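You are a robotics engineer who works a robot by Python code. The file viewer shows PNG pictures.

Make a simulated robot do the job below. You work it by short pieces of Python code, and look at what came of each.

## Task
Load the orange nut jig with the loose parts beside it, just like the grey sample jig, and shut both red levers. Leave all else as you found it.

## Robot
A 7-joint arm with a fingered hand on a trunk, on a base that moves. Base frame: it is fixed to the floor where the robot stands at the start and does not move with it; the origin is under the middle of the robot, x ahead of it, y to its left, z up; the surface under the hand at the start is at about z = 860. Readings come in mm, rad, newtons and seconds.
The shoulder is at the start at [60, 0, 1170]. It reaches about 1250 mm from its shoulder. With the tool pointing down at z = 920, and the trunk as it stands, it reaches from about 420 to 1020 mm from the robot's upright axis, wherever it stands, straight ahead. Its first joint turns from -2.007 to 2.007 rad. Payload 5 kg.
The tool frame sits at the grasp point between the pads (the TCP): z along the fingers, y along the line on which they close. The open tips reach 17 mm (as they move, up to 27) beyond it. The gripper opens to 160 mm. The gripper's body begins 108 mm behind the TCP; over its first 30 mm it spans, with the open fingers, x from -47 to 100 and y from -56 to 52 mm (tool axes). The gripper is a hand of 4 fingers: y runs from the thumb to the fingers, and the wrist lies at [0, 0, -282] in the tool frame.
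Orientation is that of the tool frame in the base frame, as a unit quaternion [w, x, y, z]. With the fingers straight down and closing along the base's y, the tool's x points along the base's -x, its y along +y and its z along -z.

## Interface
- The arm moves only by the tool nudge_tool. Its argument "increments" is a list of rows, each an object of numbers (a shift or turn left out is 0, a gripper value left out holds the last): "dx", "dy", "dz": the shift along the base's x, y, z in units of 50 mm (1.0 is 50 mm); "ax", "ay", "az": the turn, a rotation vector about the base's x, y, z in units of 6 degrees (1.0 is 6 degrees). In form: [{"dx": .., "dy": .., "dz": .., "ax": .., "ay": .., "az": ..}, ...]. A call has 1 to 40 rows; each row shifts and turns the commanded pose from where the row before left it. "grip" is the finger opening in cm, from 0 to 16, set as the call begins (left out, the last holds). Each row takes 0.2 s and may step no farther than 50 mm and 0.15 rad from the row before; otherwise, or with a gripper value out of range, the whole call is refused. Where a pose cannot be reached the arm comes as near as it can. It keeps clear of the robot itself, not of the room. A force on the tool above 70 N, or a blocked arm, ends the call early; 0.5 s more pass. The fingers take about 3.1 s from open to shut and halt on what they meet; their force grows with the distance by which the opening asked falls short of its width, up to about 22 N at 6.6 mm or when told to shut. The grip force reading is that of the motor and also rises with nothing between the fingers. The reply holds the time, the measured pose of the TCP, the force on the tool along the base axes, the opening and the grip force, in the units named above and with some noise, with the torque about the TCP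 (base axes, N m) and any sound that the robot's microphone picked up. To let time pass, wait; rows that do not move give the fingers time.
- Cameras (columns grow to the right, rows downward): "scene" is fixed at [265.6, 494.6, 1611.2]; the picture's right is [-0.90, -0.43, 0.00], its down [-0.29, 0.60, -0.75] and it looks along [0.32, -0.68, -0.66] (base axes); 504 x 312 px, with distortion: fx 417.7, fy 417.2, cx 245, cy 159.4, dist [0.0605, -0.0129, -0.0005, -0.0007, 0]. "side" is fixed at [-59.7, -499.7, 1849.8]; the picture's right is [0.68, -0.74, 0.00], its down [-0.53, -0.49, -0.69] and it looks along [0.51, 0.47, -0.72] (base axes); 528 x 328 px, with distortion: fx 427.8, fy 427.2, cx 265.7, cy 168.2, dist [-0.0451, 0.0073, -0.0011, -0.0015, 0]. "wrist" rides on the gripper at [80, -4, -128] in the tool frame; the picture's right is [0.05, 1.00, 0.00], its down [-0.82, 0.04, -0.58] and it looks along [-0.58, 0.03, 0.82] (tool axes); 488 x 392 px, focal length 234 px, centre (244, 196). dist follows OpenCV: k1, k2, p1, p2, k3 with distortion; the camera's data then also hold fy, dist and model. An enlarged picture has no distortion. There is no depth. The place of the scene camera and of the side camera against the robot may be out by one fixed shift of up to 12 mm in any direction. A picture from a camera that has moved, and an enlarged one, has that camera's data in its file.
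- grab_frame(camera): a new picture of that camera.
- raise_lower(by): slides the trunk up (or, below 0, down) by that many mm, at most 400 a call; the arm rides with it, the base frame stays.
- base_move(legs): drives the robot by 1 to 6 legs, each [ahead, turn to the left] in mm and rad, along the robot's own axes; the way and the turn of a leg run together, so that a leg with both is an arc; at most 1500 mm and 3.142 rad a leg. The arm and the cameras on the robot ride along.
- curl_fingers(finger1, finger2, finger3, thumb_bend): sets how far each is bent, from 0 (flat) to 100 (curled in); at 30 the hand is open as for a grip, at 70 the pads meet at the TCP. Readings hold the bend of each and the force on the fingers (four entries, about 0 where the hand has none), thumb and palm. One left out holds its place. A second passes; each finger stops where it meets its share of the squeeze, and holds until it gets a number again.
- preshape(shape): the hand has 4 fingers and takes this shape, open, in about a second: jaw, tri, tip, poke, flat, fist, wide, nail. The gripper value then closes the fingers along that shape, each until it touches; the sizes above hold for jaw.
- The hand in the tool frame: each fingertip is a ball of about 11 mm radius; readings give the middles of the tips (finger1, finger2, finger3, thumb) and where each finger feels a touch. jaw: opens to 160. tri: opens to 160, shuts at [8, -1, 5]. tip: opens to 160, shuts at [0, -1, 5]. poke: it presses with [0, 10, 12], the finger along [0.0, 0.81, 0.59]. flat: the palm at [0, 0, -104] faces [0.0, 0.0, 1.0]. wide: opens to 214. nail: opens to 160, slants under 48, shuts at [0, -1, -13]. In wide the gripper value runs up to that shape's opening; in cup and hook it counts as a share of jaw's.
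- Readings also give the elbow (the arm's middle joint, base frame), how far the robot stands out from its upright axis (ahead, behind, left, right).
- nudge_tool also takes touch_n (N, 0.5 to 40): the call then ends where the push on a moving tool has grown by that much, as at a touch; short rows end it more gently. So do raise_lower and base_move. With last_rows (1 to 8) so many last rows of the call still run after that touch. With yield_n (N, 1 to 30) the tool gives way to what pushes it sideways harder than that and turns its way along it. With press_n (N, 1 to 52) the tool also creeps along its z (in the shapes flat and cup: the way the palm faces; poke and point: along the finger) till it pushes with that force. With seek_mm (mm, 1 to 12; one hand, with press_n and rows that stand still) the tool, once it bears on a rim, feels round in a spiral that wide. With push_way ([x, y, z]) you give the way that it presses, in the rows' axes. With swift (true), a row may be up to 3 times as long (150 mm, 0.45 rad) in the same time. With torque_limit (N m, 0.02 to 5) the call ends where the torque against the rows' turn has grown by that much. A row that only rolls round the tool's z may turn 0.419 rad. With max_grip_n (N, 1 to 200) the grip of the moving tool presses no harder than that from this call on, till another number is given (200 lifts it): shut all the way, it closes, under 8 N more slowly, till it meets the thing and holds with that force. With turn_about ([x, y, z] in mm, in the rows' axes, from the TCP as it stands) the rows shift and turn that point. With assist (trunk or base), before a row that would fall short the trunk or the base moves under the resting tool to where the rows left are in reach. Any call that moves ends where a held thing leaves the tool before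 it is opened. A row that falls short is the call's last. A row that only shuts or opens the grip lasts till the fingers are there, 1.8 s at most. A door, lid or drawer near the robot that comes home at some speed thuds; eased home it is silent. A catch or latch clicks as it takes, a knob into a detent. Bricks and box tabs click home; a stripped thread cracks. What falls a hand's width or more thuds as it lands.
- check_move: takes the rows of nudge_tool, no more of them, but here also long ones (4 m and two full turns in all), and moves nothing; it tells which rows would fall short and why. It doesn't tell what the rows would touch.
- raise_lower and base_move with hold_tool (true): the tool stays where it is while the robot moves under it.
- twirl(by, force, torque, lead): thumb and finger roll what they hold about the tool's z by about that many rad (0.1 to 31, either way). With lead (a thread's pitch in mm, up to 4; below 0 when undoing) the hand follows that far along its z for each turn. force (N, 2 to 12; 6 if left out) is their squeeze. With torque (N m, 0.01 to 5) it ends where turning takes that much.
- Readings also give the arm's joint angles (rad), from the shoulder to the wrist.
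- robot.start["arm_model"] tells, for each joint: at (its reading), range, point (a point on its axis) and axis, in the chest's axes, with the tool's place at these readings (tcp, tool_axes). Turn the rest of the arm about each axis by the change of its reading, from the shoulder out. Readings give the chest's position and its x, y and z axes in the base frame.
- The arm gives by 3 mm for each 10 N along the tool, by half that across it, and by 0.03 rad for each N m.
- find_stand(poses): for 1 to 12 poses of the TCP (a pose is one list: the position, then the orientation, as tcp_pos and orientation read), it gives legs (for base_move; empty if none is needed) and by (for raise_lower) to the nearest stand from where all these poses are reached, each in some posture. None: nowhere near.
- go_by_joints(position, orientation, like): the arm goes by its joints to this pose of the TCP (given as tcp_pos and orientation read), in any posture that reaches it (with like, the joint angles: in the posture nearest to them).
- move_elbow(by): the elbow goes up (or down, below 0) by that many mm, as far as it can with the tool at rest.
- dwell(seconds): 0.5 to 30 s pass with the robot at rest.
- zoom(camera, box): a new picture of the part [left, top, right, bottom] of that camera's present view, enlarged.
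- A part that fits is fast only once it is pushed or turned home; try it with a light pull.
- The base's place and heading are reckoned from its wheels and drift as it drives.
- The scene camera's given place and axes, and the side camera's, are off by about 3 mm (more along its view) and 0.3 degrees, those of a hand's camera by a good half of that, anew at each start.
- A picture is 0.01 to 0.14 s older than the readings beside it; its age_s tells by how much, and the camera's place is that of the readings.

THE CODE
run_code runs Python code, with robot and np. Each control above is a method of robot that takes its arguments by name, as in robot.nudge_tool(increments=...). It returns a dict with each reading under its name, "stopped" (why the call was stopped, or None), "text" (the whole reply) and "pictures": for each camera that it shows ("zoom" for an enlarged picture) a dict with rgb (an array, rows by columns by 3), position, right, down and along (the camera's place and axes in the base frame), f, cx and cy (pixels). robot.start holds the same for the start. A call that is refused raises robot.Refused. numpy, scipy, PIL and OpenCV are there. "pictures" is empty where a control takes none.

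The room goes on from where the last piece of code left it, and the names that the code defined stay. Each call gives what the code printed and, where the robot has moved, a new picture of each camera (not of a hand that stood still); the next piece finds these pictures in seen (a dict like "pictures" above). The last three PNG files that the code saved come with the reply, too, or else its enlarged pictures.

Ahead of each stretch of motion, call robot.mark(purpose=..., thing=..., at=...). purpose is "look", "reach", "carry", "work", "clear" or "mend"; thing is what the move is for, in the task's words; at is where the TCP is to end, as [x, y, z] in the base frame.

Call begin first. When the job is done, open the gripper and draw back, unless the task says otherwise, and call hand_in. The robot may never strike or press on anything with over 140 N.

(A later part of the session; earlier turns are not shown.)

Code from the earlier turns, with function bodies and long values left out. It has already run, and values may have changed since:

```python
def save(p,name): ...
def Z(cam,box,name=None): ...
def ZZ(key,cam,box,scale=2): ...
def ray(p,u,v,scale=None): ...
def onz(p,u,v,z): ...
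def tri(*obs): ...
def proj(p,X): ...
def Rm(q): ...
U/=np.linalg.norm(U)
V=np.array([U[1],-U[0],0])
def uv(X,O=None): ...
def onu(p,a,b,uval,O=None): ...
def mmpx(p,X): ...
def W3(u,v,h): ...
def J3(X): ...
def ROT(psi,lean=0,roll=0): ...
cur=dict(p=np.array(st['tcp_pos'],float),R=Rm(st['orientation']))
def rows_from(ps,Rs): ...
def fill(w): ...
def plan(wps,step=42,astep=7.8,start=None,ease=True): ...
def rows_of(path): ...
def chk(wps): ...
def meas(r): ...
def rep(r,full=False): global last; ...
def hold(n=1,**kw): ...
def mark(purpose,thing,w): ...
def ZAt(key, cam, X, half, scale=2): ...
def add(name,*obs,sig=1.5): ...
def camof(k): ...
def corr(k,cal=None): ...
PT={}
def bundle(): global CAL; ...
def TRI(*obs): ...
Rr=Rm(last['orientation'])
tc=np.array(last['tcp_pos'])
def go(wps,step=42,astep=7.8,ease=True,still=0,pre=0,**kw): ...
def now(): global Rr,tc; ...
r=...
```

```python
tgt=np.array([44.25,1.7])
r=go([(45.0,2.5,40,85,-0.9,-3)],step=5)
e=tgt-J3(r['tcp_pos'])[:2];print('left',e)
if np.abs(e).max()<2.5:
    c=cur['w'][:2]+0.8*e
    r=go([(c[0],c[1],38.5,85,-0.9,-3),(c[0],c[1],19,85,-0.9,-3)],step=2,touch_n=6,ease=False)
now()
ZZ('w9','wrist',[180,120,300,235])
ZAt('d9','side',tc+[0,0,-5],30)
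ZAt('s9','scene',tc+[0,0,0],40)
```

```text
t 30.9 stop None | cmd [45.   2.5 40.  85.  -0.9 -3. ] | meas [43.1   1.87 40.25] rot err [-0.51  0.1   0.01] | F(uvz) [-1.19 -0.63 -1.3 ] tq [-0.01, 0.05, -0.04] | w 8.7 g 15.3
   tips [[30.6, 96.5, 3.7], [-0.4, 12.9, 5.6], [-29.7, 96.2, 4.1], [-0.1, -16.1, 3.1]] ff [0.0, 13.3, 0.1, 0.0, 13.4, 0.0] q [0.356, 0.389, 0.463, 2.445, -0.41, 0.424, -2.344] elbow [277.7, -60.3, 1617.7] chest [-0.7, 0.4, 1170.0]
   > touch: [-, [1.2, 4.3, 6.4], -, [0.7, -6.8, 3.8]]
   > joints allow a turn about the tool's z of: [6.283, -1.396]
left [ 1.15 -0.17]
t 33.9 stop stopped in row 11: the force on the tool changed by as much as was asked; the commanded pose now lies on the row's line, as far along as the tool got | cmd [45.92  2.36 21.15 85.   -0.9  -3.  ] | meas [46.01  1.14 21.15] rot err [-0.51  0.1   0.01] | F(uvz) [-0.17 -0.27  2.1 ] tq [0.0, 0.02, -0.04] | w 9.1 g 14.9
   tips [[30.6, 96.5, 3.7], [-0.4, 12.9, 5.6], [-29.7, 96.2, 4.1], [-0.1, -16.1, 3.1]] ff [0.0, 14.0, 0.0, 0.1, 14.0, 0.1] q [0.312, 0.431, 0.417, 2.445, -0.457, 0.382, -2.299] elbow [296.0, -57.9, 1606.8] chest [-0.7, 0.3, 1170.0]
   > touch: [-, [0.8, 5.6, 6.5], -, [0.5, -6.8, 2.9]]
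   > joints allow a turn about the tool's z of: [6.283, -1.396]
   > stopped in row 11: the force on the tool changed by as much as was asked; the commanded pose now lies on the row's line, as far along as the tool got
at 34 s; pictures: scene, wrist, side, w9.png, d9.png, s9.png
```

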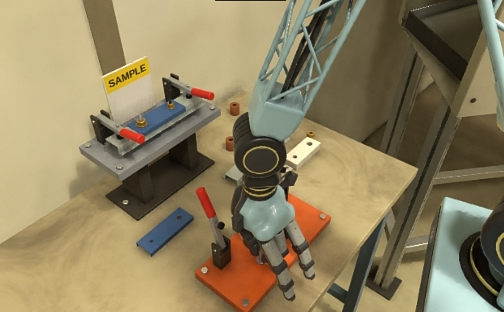

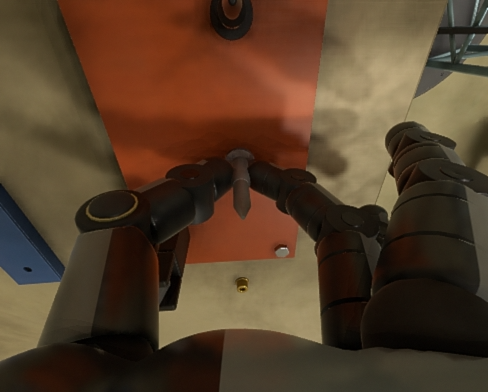

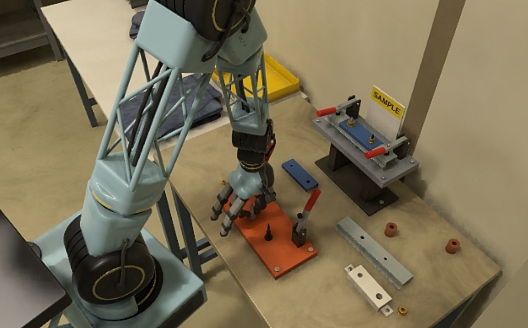

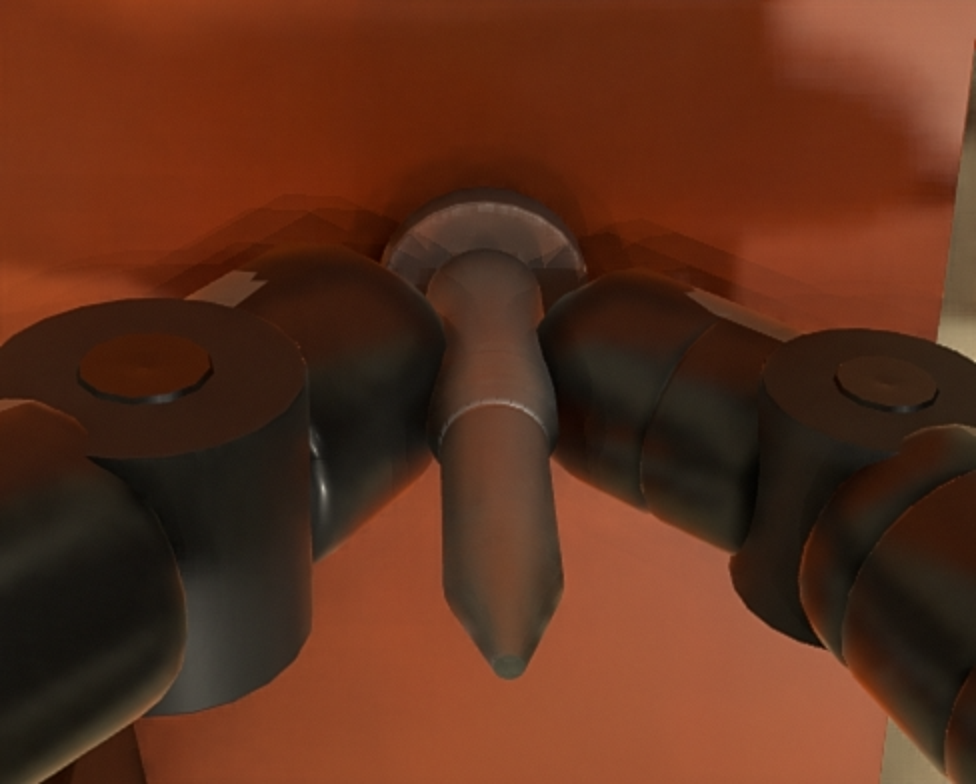

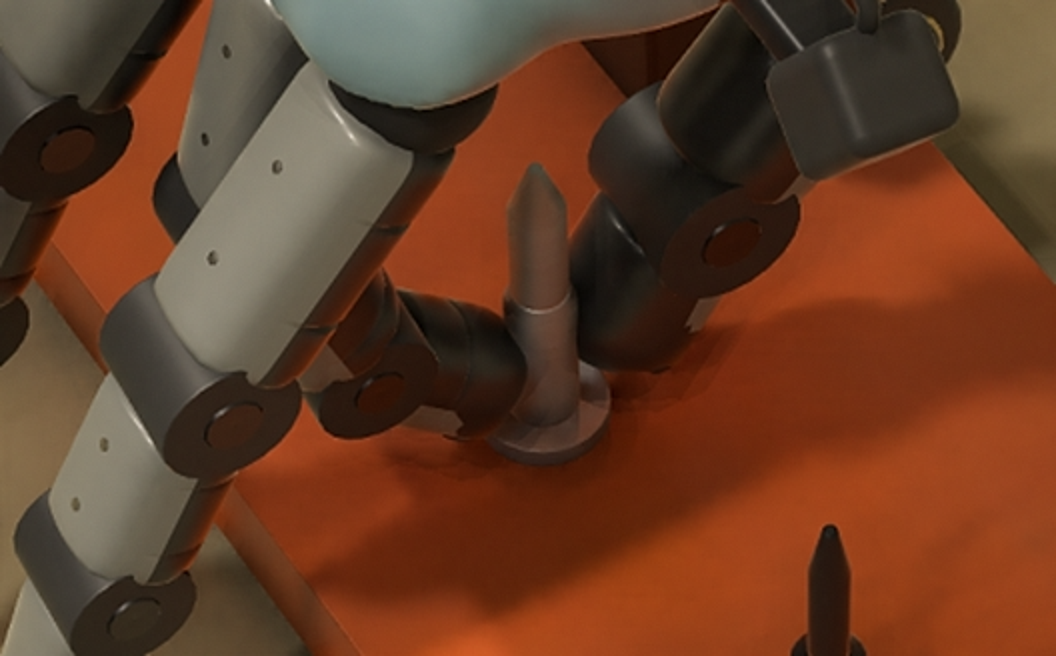

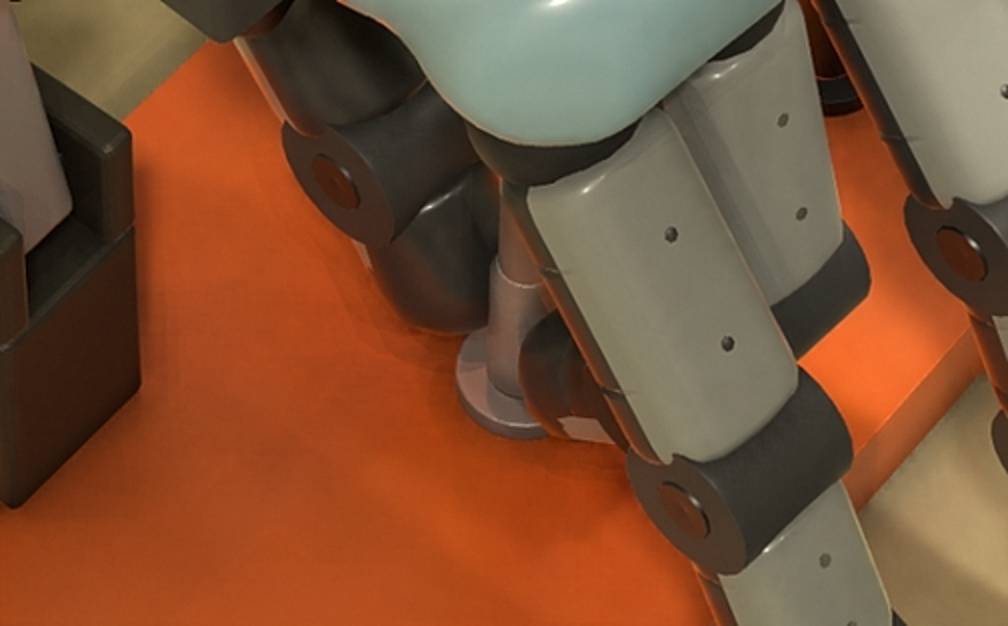

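```python
bundle()
for n in ['holeS','holeL','sp1','sp2','railL','blueL','blueS','nutL_top','rail_f2','rail_f3','S_plate_c']: print(n,J3(PT[n]))
mark('clear','silver pin',(44,2,110))
r=hold(1,grip=3.0)
r=go([(45.5,2.3,60,85,-0.5,-2),(44,2,110,85)],step=30)
def tcp_for(X,psi,lean=0,roll=0,off=(0,-1,5)):
    # TCP (jig axes) so that the tool point off lies at X (jig axes)
    d=ROT(psi,lean,roll)@np.array(off,float)
    return np.array([X[0]-d@U,X[1]-d@V,X[2]-d[2],psi,lean,roll])
s1=J3(PT['sp1']);g=tcp_for((s1[0],s1[1],-0.5),75,9);print(g)
print(chk([(10,10,190,83),(-100,70,225,80),(-215,190,190,76,6),(g[0]-16,g[1]-6,105,75,9),(g[0]-3,g[1]-1,45,75,9),g]))
```

```text
rms 0.465854569641254 []
{'scene': array([-0.91, -0.22,  0.55, -0.21, -0.03,  0.05]), 'side': array([-0.42,  0.79, -0.7 , -0.09, -0.02, -0.05]), 'wrist': array([ 1.06,  0.98,  1.86, -0.08,  0.16, -0.  ]), 'shift': array([ 1.59, -0.99, -5.09])}
holeS [-40.81   2.53  -2.37]
holeL [43.43  2.5  -1.95]
sp1 [-202.94  301.42    7.82]
sp2 [-335.61  403.51    7.31]
railL [-179.08  217.56   -4.85]
blueL [ 68.51 220.08  -9.11]
blueS [152.55 217.89  -8.94]
nutL_top [-389.3   163.03  -11.72]
rail_f2 [-103.27  184.7   -21.7 ]
rail_f3 [-342.56  199.34  -21.19]
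S_plate_c [-149.49  283.08  146.15]
t 35.6 stop None | cmd [45.92  2.36 21.15 85.   -0.9  -3.  ] | meas [46.01  1.14 20.75] rot err [-0.51  0.1   0.01] | F(uvz) [ 0.46 -0.63 -0.5 ] tq [0.0, -0.01, 0.0] | w 31.4 g 0.0
   tips [[30.6, 124.0, -13.3], [0.6, 24.9, 6.0], [-29.9, 122.3, -11.7], [-0.4, -27.6, 3.6]] ff [0.0, 0.0, 0.1, 0.0, 0.0, 0.1] q [0.312, 0.431, 0.415, 2.445, -0.459, 0.38, -2.297] elbow [298.8, -55.7, 1608.7] chest [-0.6, 0.4, 1170.0]
   > mean force: [-0.05, -0.14, 0.61]
   > joints allow a turn about the tool's z of: [6.283, -1.396]
t 37.1 stop None | cmd [ 44.   2. 110.  85.   0.   0.] | meas [ 43.37   0.88 110.15] rot err [ 0.09  0.07 -0.17] | F(uvz) [-0.41 -0.82 -0.3 ] tq [0.0, 0.02, 0.01] | w 31.4 g 0.0
   tips [[30.6, 124.0, -13.3], [0.6, 24.9, 6.0], [-30.4, 122.2, -13.0], [-0.4, -27.6, 3.6]] ff [0.0, 0.0, 0.0, 0.0, 0.0, 0.1] q [0.508, 0.213, 0.611, 2.447, -0.234, 0.534, -2.51] elbow [194.3, -45.9, 1649.2] chest [-0.4, 0.3, 1170.0]
   > joints allow a turn about the tool's z of: [6.283, -1.396]
[-203.44  300.25    4.44   75.      9.      0.  ]
every row is in reach
fingertips at the last pose, as now bent (base frame): [[559.0, -256.0, 896.0], [662.0, -275.0, 881.0], [590.0, -205.0, 904.0], [708.0, -302.0, 883.0]]
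at 37 s; pictures: scene, wrist, side
```

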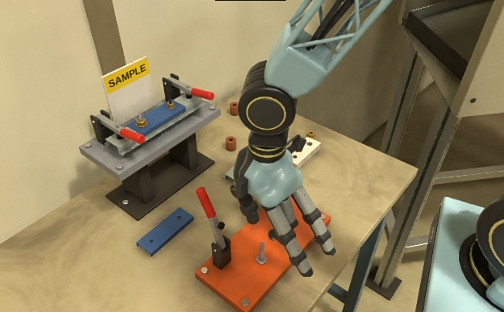

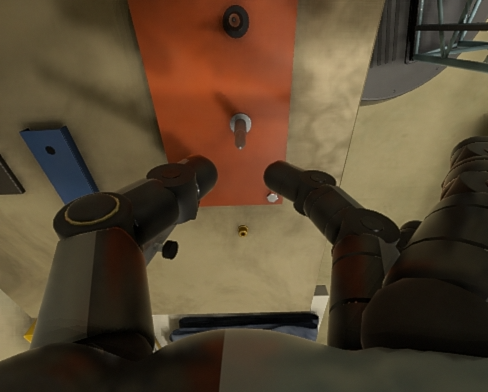

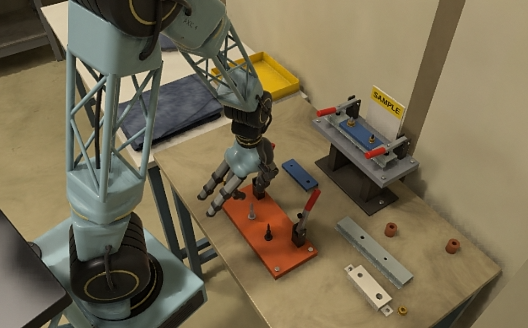

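```python
ZZ('w10','wrist',[160,0,320,250])
ZZ('w10n','wrist',[218,211,268,251])
mark('reach','spacer',g)
r=robot.preshape(shape='jaw');rep(r)
r=go([(15,8,195,83),(-95,65,235,80),(-215,185,215,76,6),(g[0]-18,g[1]-10,115,75,9),(g[0]-4,g[1]-1,50,75,9),(g[0]+0.5,g[1]+0.7,g[2]+0.5,75,9)],grip=5.2,step=36)
now()
ZZ('w11','wrist',[150,100,330,245])
ZAt('d11','side',tc+[0,0,0],45)
ZAt('s11','scene',tc+[0,0,40],70)
print(Rr.T@(PT['sp1']-tc),proj(corr('w11'),PT['sp1']))
```

```text
t 38.0 stop None | cmd [ 44.   2. 110.  85.   0.   0.] | meas [ 43.42   0.66 110.15] rot err [ 0.09  0.07 -0.17] | F(uvz) [-0.31  0.39 -0.2 ] tq [-0.01, -0.01, 0.01] | w 159.7 g 0.1
   tips [[30.2, 92.0, 6.4], [0.0, 86.2, 7.7], [-29.9, 94.2, 5.2], [-0.1, -90.2, 6.4]] ff [0.0, 0.0, 0.1, 0.1, 0.1, 0.1] q [0.506, 0.213, 0.611, 2.447, -0.234, 0.534, -2.51] elbow [195.9, -46.5, 1650.1] chest [-0.7, 0.4, 1170.0]
t 43.0 stop None | cmd [-202.94  300.95    4.94   75.      9.      0.  ] | meas [-204.28  299.68    4.65] rot err [ 0.01 -0.28 -0.11] | F(uvz) [-0.14  0.24  0.1 ] tq [0.01, -0.01, 0.01] | w 51.7 g 0.0
   tips [[30.5, 35.7, 6.9], [-0.1, 35.7, 6.1], [-29.6, 35.3, 6.6], [-0.4, -39.2, 4.0]] ff [0.0, 0.0, 0.0, 0.0, 0.1, 0.0] q [0.963, 0.867, 0.66, 1.745, -0.524, 0.714, -2.717] elbow [312.7, -315.9, 1467.9] chest [-0.6, 0.2, 1169.8]
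   > joints allow a turn about the tool's z of: [6.283, -0.698]
[-2.21 -1.33 -2.86] [484.14 451.34]
at 43 s; pictures: scene, wrist, side, w11.png, d11.png, s11.png
```

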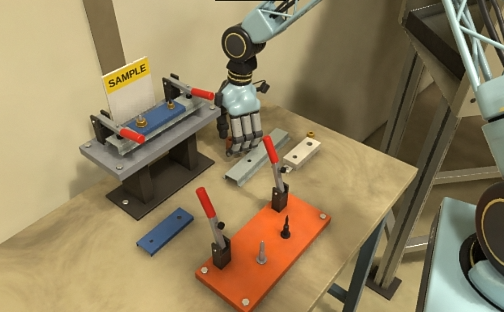

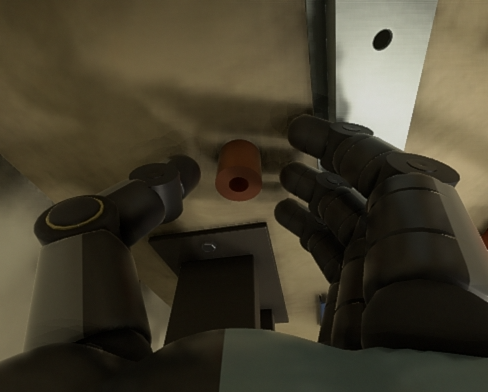

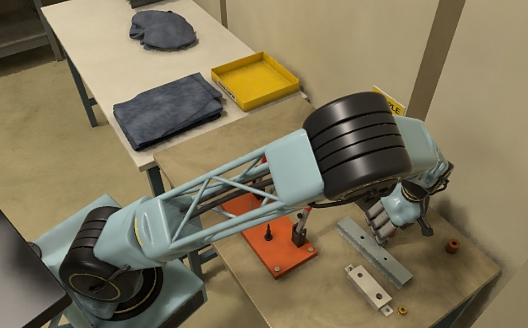

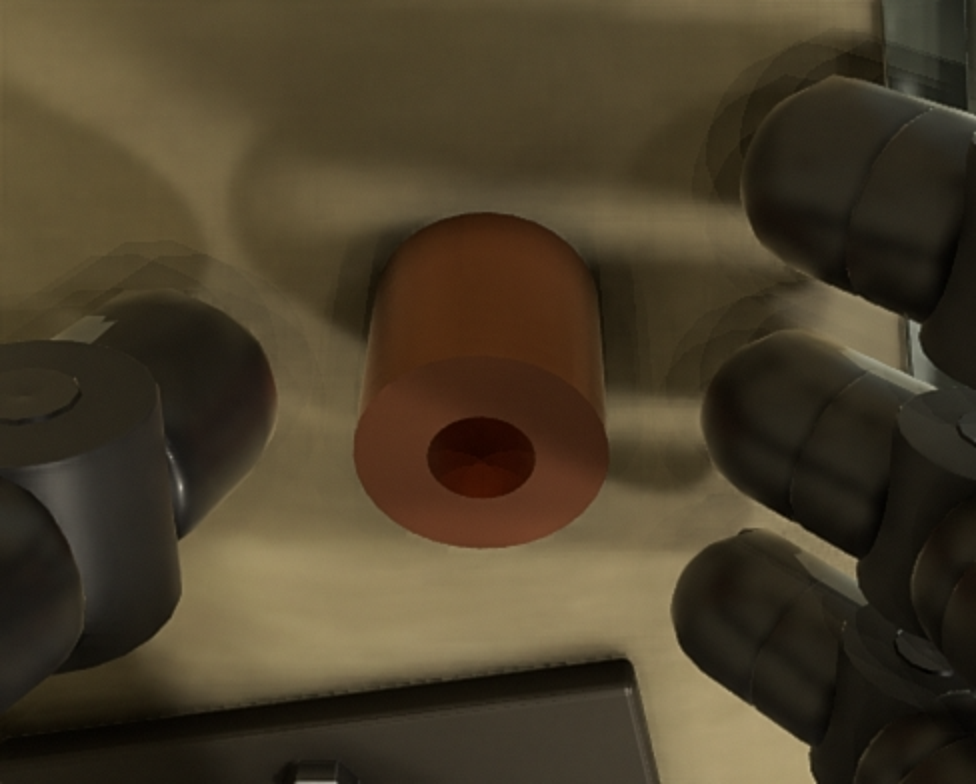

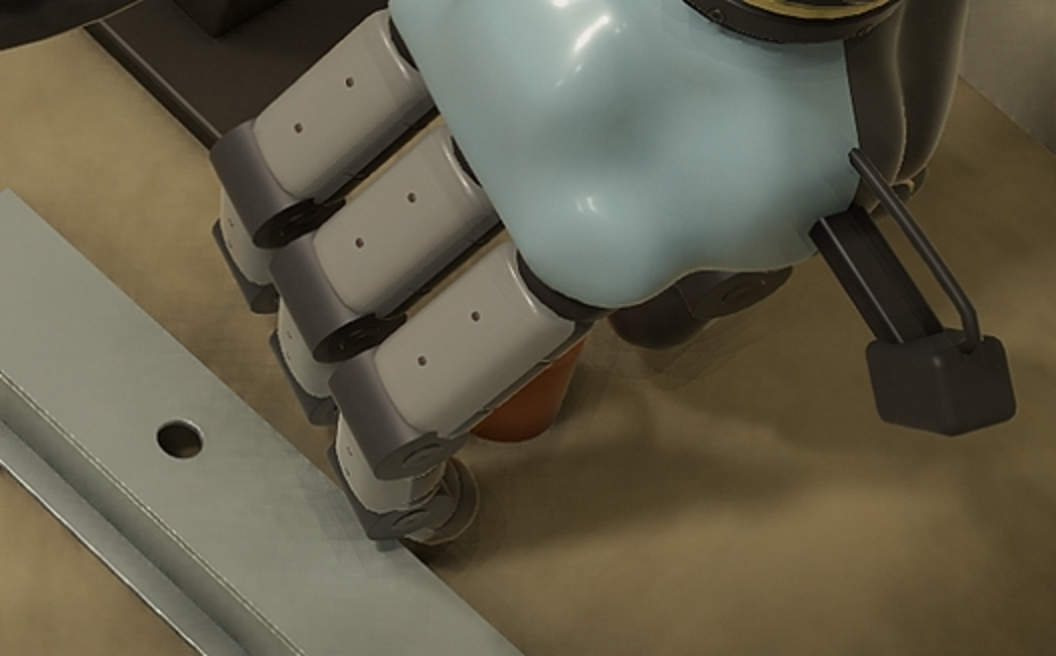

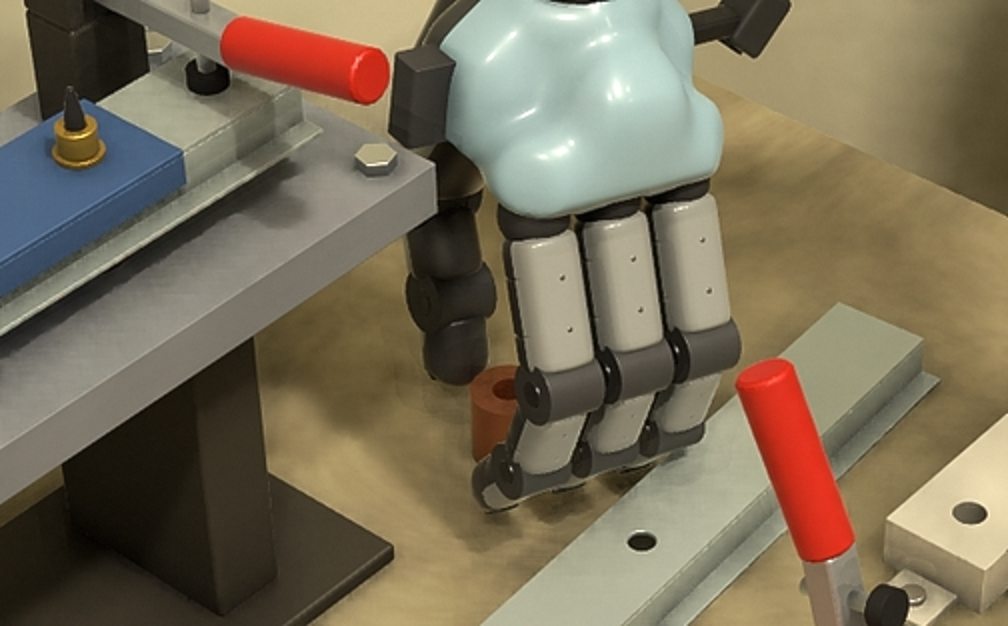

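```python
add('sp1',('w11',481.5,456),sig=2)
c=cur['w'].copy();c[0]+=1.5;c[1]+=0.4
r=go([c],ease=False,still=8,grip=0,max_grip_n=12)
now();ZZ('w12','wrist',[150,100,330,245])
if 26<r['width']<33:
    mark('carry','spacer',(43,2,28))
    r=go([(c[0]-3,c[1]-1,40,75,9),(c[0]-18,c[1]-12,120,75,9),(-205,185,225,76,9),(-95,65,245,79,9),(20,6,195,82,9),(43,2.5,135,82,9),(43,2.5,95,82,9)],step=38)
    now()
    ZZ('w13','wrist',[150,85,330,230])
    ZAt('d13','side',tc+[0,0,-35],40)
    ZAt('s13','scene',tc+[0,0,-35],55)
```

```text
t 45.2 stop None | cmd [-201.44  301.35    4.94   75.      9.      0.  ] | meas [-201.73  299.97    4.55] rot err [ 0.01 -0.28 -0.11] | F(uvz) [ 0.65 -0.68 -0.8 ] tq [-0.04, 0.03, 0.04] | w 19.3 g 0.1
   tips [[30.1, 8.1, 7.1], [0.0, 22.9, 7.3], [-29.6, 12.6, 5.3], [-0.6, -27.9, 4.5]] ff [0.0, 0.1, 0.1, 0.0, 0.1, 0.0] q [0.962, 0.866, 0.66, 1.745, -0.524, 0.712, -2.716] elbow [311.0, -315.9, 1468.4] chest [-0.6, 0.2, 1169.8]
   > mean force: [-0.02, -0.05, 0.06]
   > joints allow a turn about the tool's z of: [6.283, -0.698]
at 45 s; pictures: scene, wrist, side, w12.png
```

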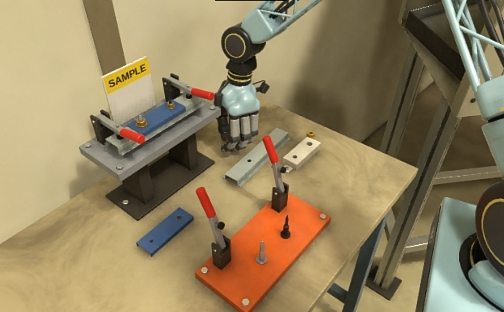

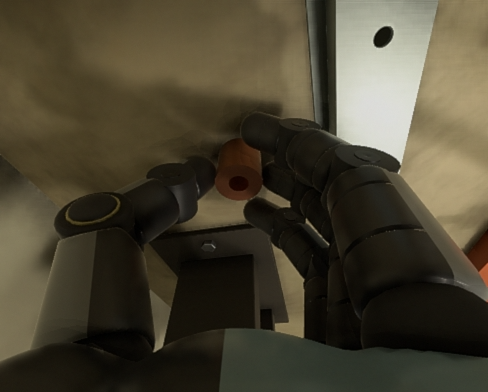

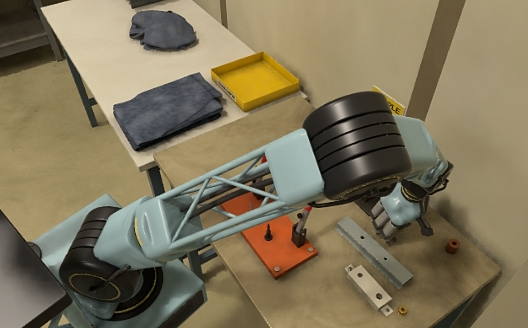

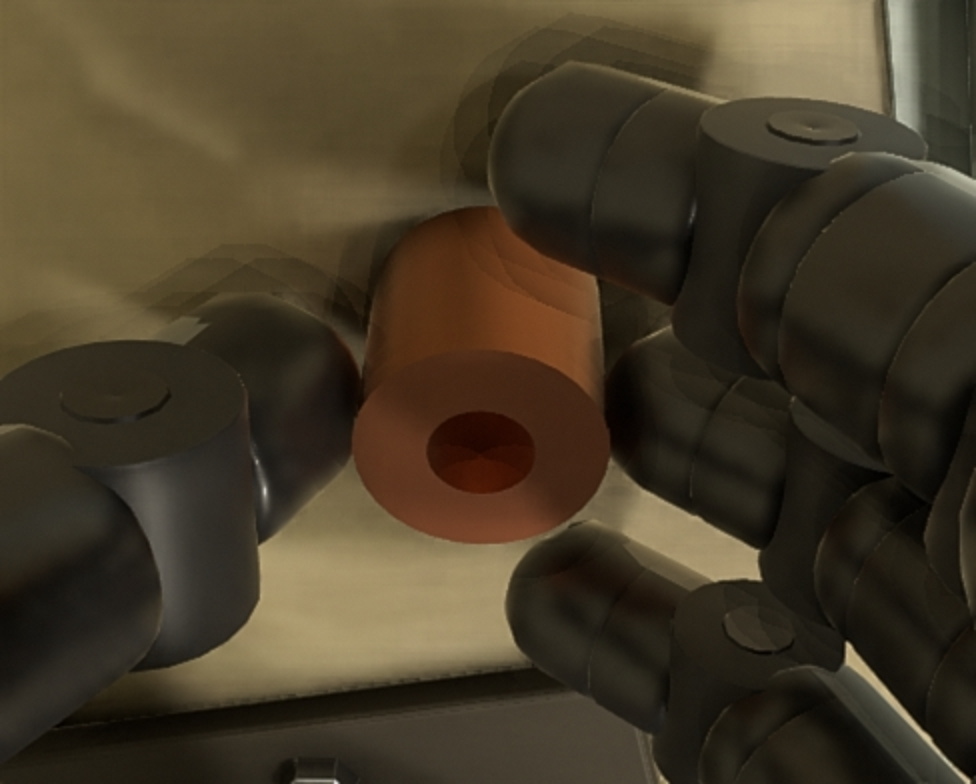

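```python
r=hold(4)
now();ZZ('w12','wrist',[150,100,330,245])
```

```text
t 46.3 stop None | cmd [-201.44  301.35    4.94   75.      9.      0.  ] | meas [-201.81  300.09    4.75] rot err [ 0.01 -0.28 -0.11] | F(uvz) [-0.65  0.68 -0.1 ] tq [0.01, 0.04, 0.01] | w 14.8 g 12.5
   tips [[29.6, 0.2, 3.2], [-0.7, 23.8, 7.5], [-30.6, 4.9, 3.1], [-0.7, -22.9, 3.5]] ff [0.0, 6.2, 0.1, 0.0, 6.7, 0.0] q [0.962, 0.866, 0.66, 1.745, -0.524, 0.714, -2.716] elbow [311.0, -315.9, 1468.4] chest [-0.6, 0.1, 1169.8]
   > mean force: [0.17, 0.05, 0.23]
   > touch: [-, [0.3, 16.8, 4.9], -, [0.2, -12.8, 3.0]]
   > joints allow a turn about the tool's z of: [6.283, -0.698]
at 46 s; pictures: scene, wrist, side, w12.png
```

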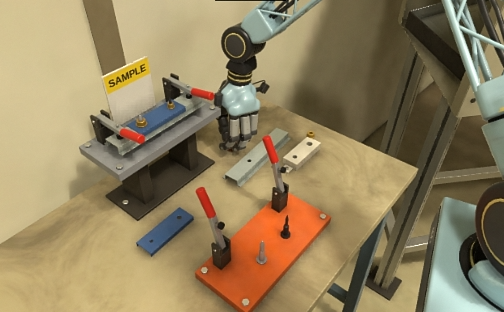

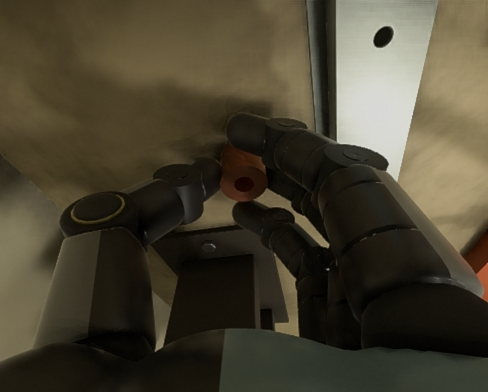

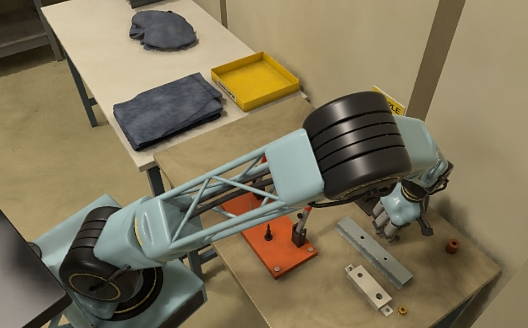

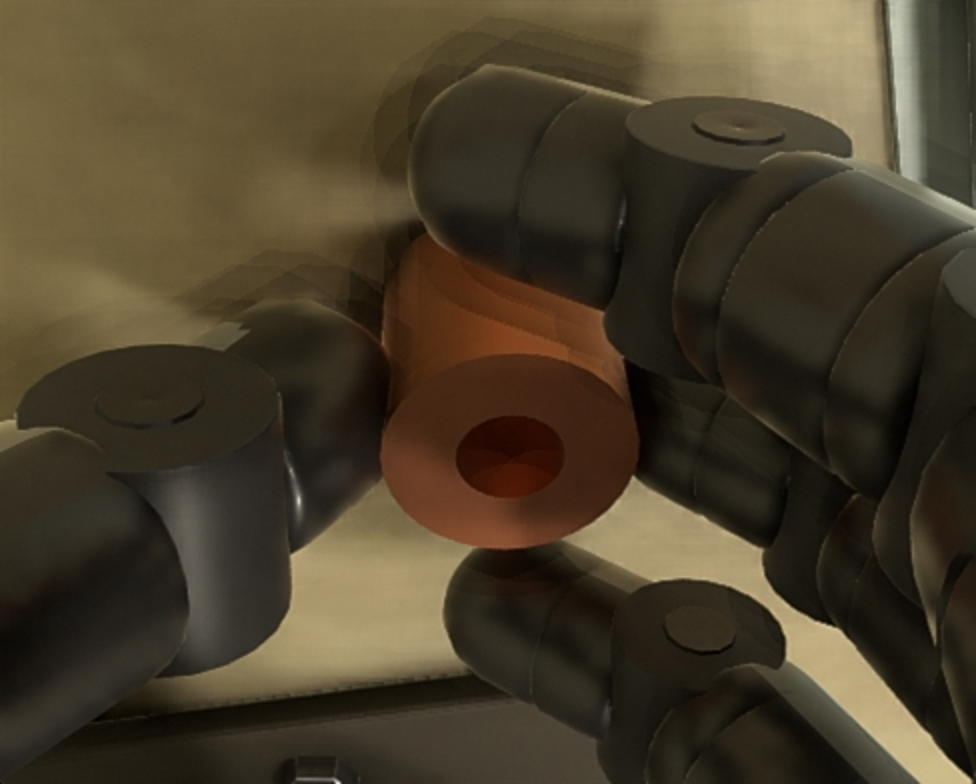

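```python
mark('carry','spacer',(43,4,28))
r=go([(c[0]-3,c[1]-1,40,75,9),(c[0]-18,c[1]-12,120,75,9),(-205,185,225,76,9),(-95,65,245,79,9),(20,8,195,82,9),(42,5,135,82,9),(42,5,94,82,9)],step=38)
now()
ZZ('w13','wrist',[150,70,330,215])
ZAt('d13','side',tc+[0,0,-35],40)
ZAt('s13','scene',tc+[0,0,-35],55)
```

```text
t 51.0 stop None | cmd [42.  5. 94. 82.  9.  0.] | meas [42.87  3.38 92.35] rot err [ 0.21  0.   -0.27] | F(uvz) [-0.32 -0.44 -0.7 ] tq [-0.02, 0.0, 0.01] | w 8.6 g 12.0
   tips [[29.7, -3.2, 3.5], [0.1, 23.0, 6.9], [-29.9, 1.4, 3.5], [-0.5, -23.1, 4.0]] ff [0.0, 8.4, 0.1, 0.0, 8.2, 0.0] q [1.101, 0.461, 1.194, 2.491, -0.639, 0.487, -2.138] elbow [200.3, -192.6, 1610.0] chest [-0.6, 0.3, 1169.9]
   > touch: [-, [0.2, 14.9, 6.4], -, [0.0, -12.9, 4.9]]
   > joints allow a turn about the tool's z of: [6.283, -1.396]
at 51 s; pictures: scene, wrist, side, w13.png, d13.png, s13.png
```

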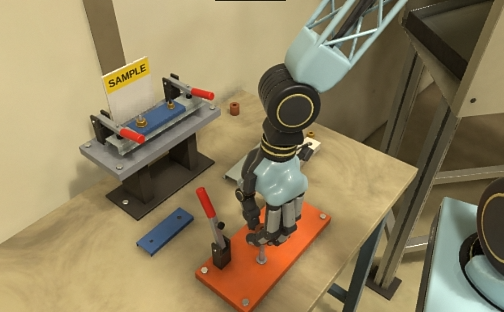

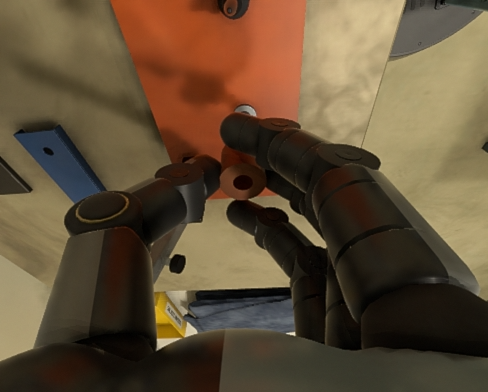

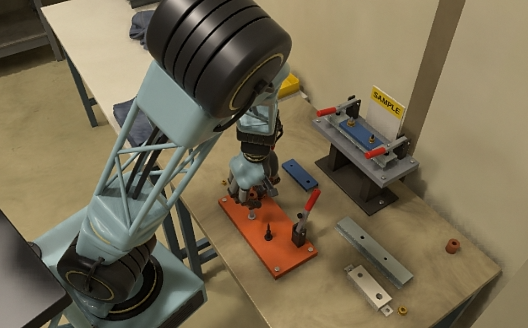

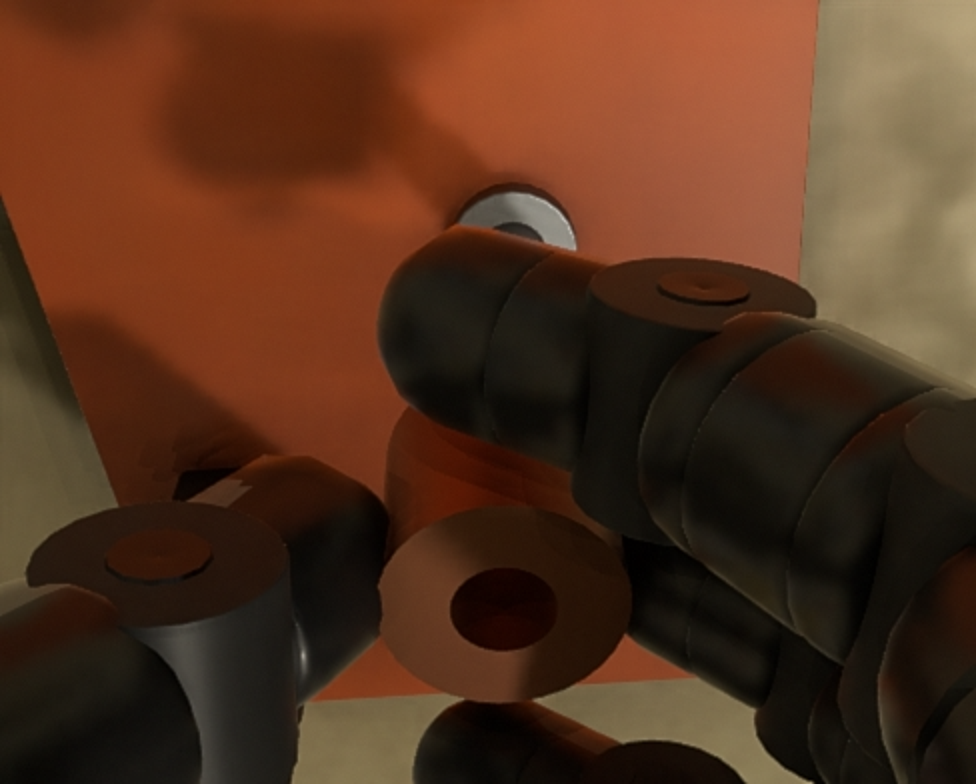

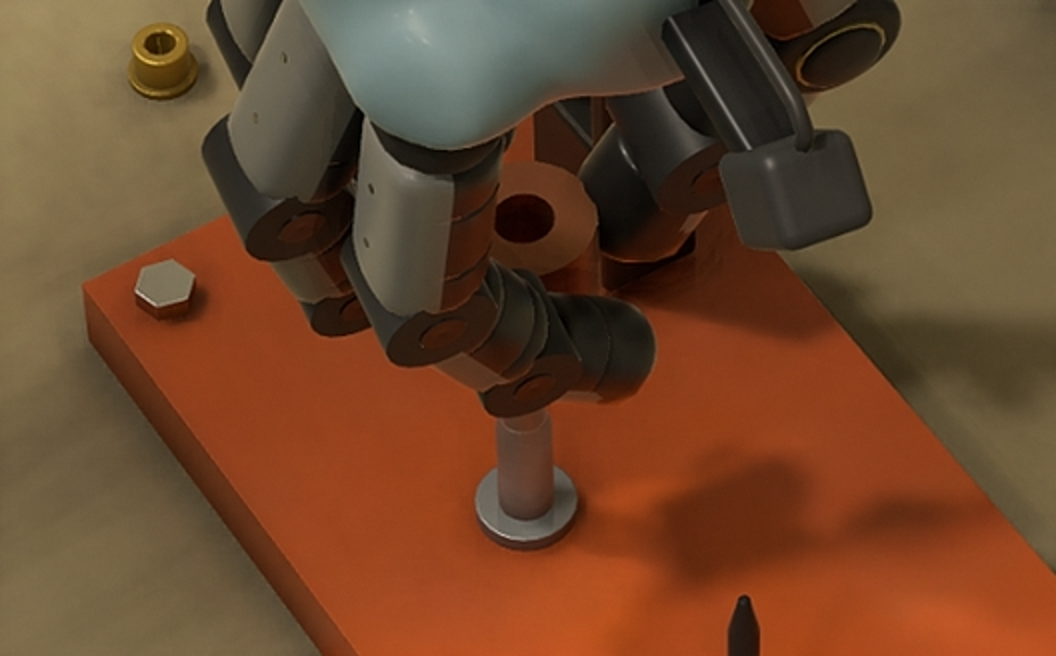

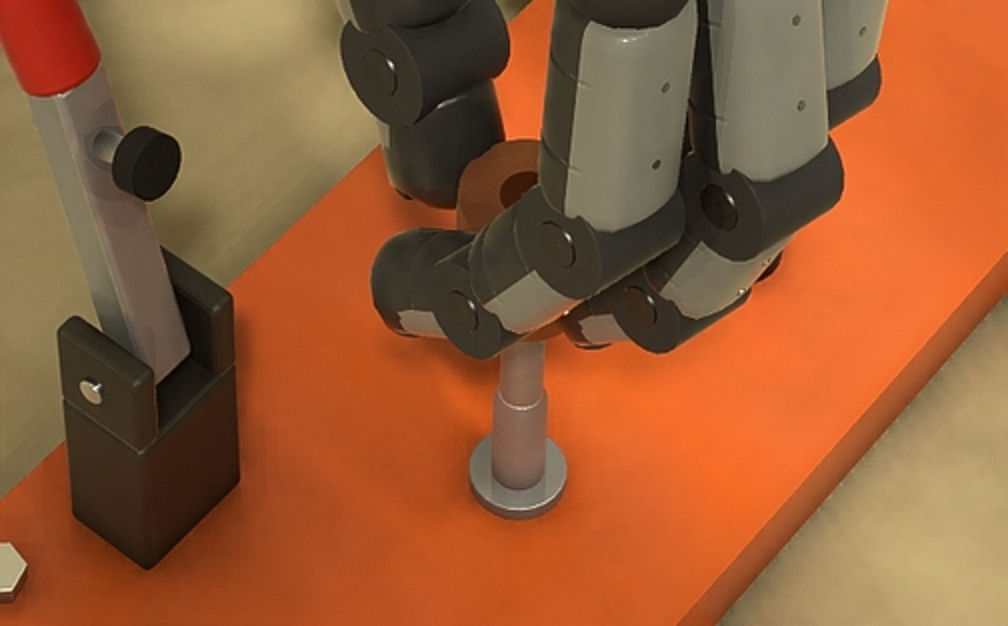

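```python
print('top',TRI(('w13',504,608),('d13',524.5,218),('s13',526,187)))
print('collar',TRI(('w13',517,245),('d13',527,502),('s13',518,472)))
print('sh',TRI(('d13',524,420),('s13',521,396)))
def ONH(p,a,b,h): return J3(onz(corr(p),a,b,W3(0,0,h)[2]))
print('black tip',ONH('d13',743,600,61),'nutS',ONH('d13',160,42,-11.5))
```

```text
top (array([41.07,  3.35, 95.99]), [1.52, 0.37, 1.6])
collar (array([42.64,  1.79,  0.07]), [1.71, 0.96, 0.85])
sh (array([43.39,  2.4 , 28.66]), [0.04, 0.04])
black tip [-40.76   2.02  61.  ] nutS [212.53   6.39 -11.5 ]
at 51 s; pictures: none, as the robot has not moved
```

```python
print('top',TRI(('d13',524.5,218),('s13',526,187)))
print('collar',TRI(('d13',527,502),('s13',518,472)))
print('wrist top',ONH('w13',504,608,95.5),'collar',ONH('w13',517,245,2),ONH('w13',517,240,2))
print(proj(corr('w13'),W3(43.4,2.5,2)))
print(ROT(82,9).T@(W3(41.5,3,96)-tc))
```

```text
top (array([41.47,  3.97, 96.32]), [0.86, 0.86])
collar (array([43.35,  2.36,  0.4 ]), [0.04, 0.04])
wrist top [40.37  2.08 95.5 ] collar [40.4   0.49  2.  ] [39.52  0.41  2.  ]
[506.89 262.7 ]
[ 0.82  0.19 -3.82]
at 51 s; pictures: none, as the robot has not moved
```

```python
r=go([(43.3,3.6,89,82,9,-1.5),(43.3,3.6,23,82,9,-1.5)],step=4,touch_n=5,ease=False)
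now()
ZZ('w14','wrist',[150,100,330,245])
ZAt('d14','side',tc+[0,0,-10],40)
ZAt('s14','scene',tc+[0,0,-10],55)
```

```text
t 55.2 stop stopped in row 18: the force on the tool changed by as much as was asked; the commanded pose now lies on the row's line, as far along as the tool got | cmd [43.3   3.6  28.57 82.    9.   -1.5 ] | meas [42.8   4.33 28.55] rot err [-0.22  0.14 -0.01] | F(uvz) [-0.03 -0.92 -2.7 ] tq [-0.03, -0.03, -0.03] | w 8.7 g 11.8
   tips [[29.7, -3.2, 3.5], [0.1, 23.0, 6.9], [-29.9, 1.4, 3.5], [-0.5, -23.1, 4.0]] ff [0.1, 9.1, 0.0, 0.0, 9.1, 0.1] q [0.857, 0.548, 0.904, 2.498, -0.831, 0.361, -2.0] elbow [271.5, -191.4, 1583.2] chest [-0.6, 0.3, 1169.8]
   > touch: [-, [0.5, 14.8, 7.1], -, [-0.7, -12.7, 5.2]]
   > joints allow a turn about the tool's z of: [6.283, -1.396]
   > stopped in row 18: the force on the tool changed by as much as was asked; the commanded pose now lies on the row's line, as far along as the tool got
at 55 s; pictures: scene, wrist, side, w14.png, d14.png, s14.png
```

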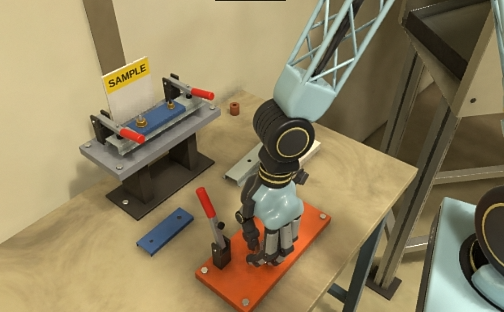

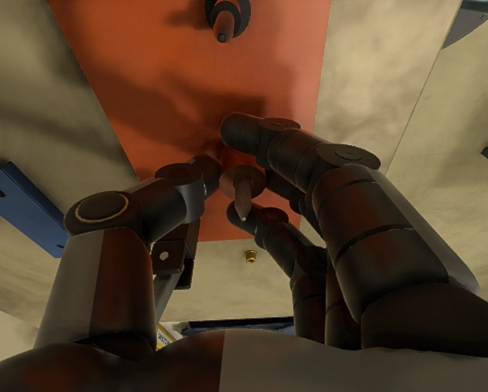

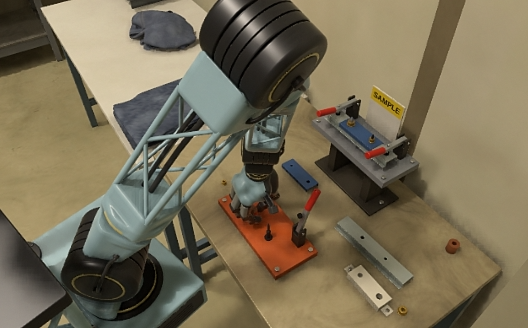

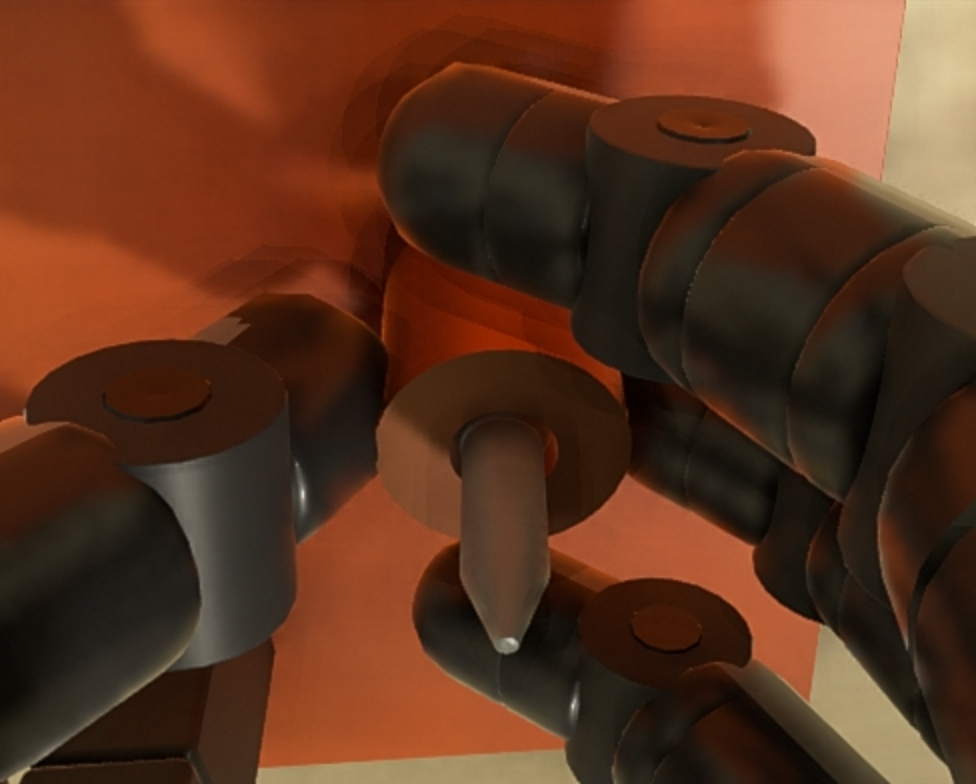

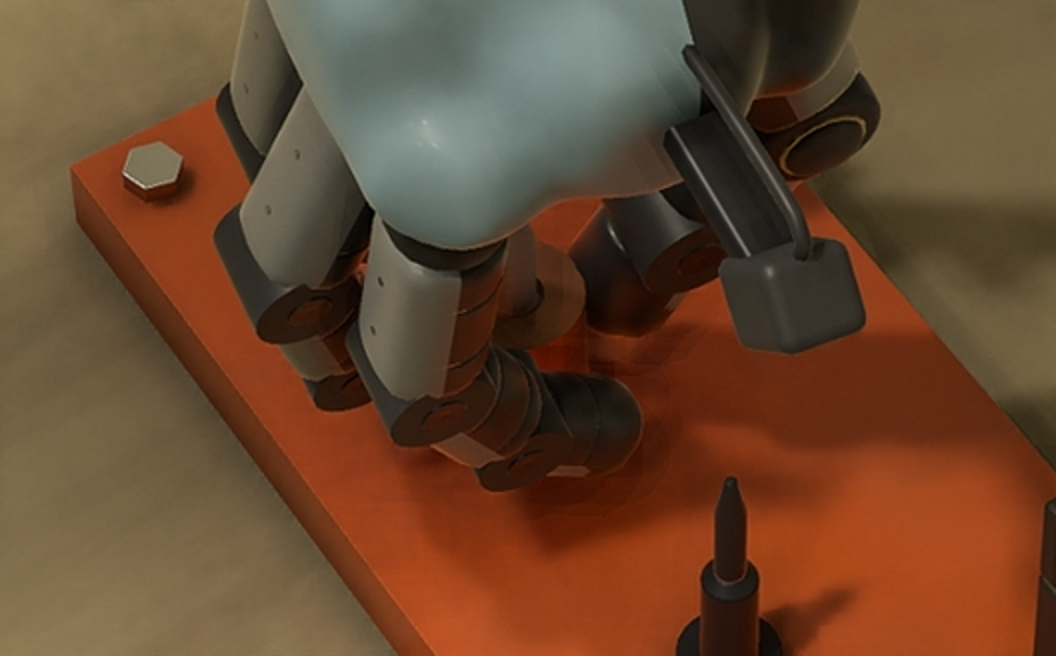

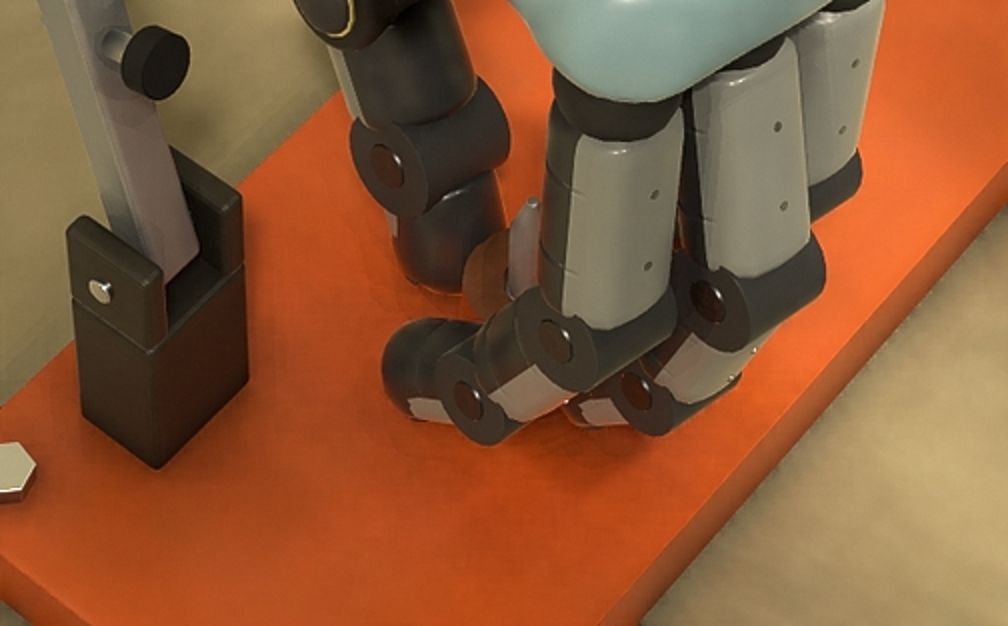

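```python
mark('clear','spacer',(43,4,110))
r=hold(1,grip=5.2)
s2=J3(PT['sp2']);g=tcp_for((s2[0],s2[1],-0.7),15,9,off=(0,0,5));print(g)
if r['width']>45:
    mark('reach','second spacer',g)
    r=go([(43,3.6,70,82,9,-1),(40,5,120,82,9),(5,18,200,79,9),(-95,90,238,66,9),(-230,230,205,42,9),(g[0]+12,g[1]-35,105,20,9),(g[0],g[1]-4,48,15,9),(g[0]+0.7,g[1]+1.3,g[2]+0.3,15,9)],step=36)
    now()
    ZZ('w15','wrist',[150,100,330,245])
    ZAt('d15','side',tc+[0,0,40],70)
    ZAt('s15','scene',W3(0,0,25),55)
    print(Rr.T@(PT['sp2']-tc),proj(corr('w15'),PT['sp2']))
```

```text
t 57.1 stop None | cmd [43.3   3.6  28.57 82.    9.   -1.5 ] | meas [40.9   2.95 27.85] rot err [-0.22  0.14 -0.01] | F(uvz) [ 0.51 -0.03 -0.5 ] tq [0.0, 0.02, 0.03] | w 54.7 g 0.1
   tips [[29.7, 36.5, 6.6], [-0.3, 37.7, 6.7], [-29.0, 35.5, 5.3], [-0.2, -40.4, 4.2]] ff [0.0, 0.1, 0.0, 0.1, 0.0, 0.0] q [0.857, 0.548, 0.902, 2.499, -0.833, 0.36, -1.998] elbow [271.5, -191.4, 1583.2] chest [-0.6, 0.3, 1169.9]
   > mean force: [0.12, 0.04, 0.06]
   > joints allow a turn about the tool's z of: [6.283, -1.396]
[-335.81  402.75    4.24   15.      9.      0.  ]
t 62.8 stop None | cmd [-335.11  404.05    4.54   15.      9.      0.  ] | meas [-334.51  403.      4.35] rot err [ 0.26 -0.13  0.  ] | F(uvz) [ 0.44 -0.32  0.  ] tq [0.01, -0.03, 0.01] | w 52.1 g 0.0
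   tips [[29.7, 36.5, 6.6], [-0.1, 37.4, 5.9], [-29.0, 35.5, 5.3], [0.2, -38.9, 4.1]] ff [0.0, 0.1, 0.1, 0.1, 0.1, 0.1] q [1.016, 1.025, 0.7, 1.422, -0.705, 0.812, -1.73] elbow [316.0, -363.9, 1400.0] chest [-0.7, 0.2, 1170.1]
   > joints allow a turn about the tool's z of: [5.76, -1.396]
[-0.65 -1.19 -2.89] [490.38 463.87]
at 63 s; pictures: scene, wrist, side, w15.png, d15.png, s15.png
```

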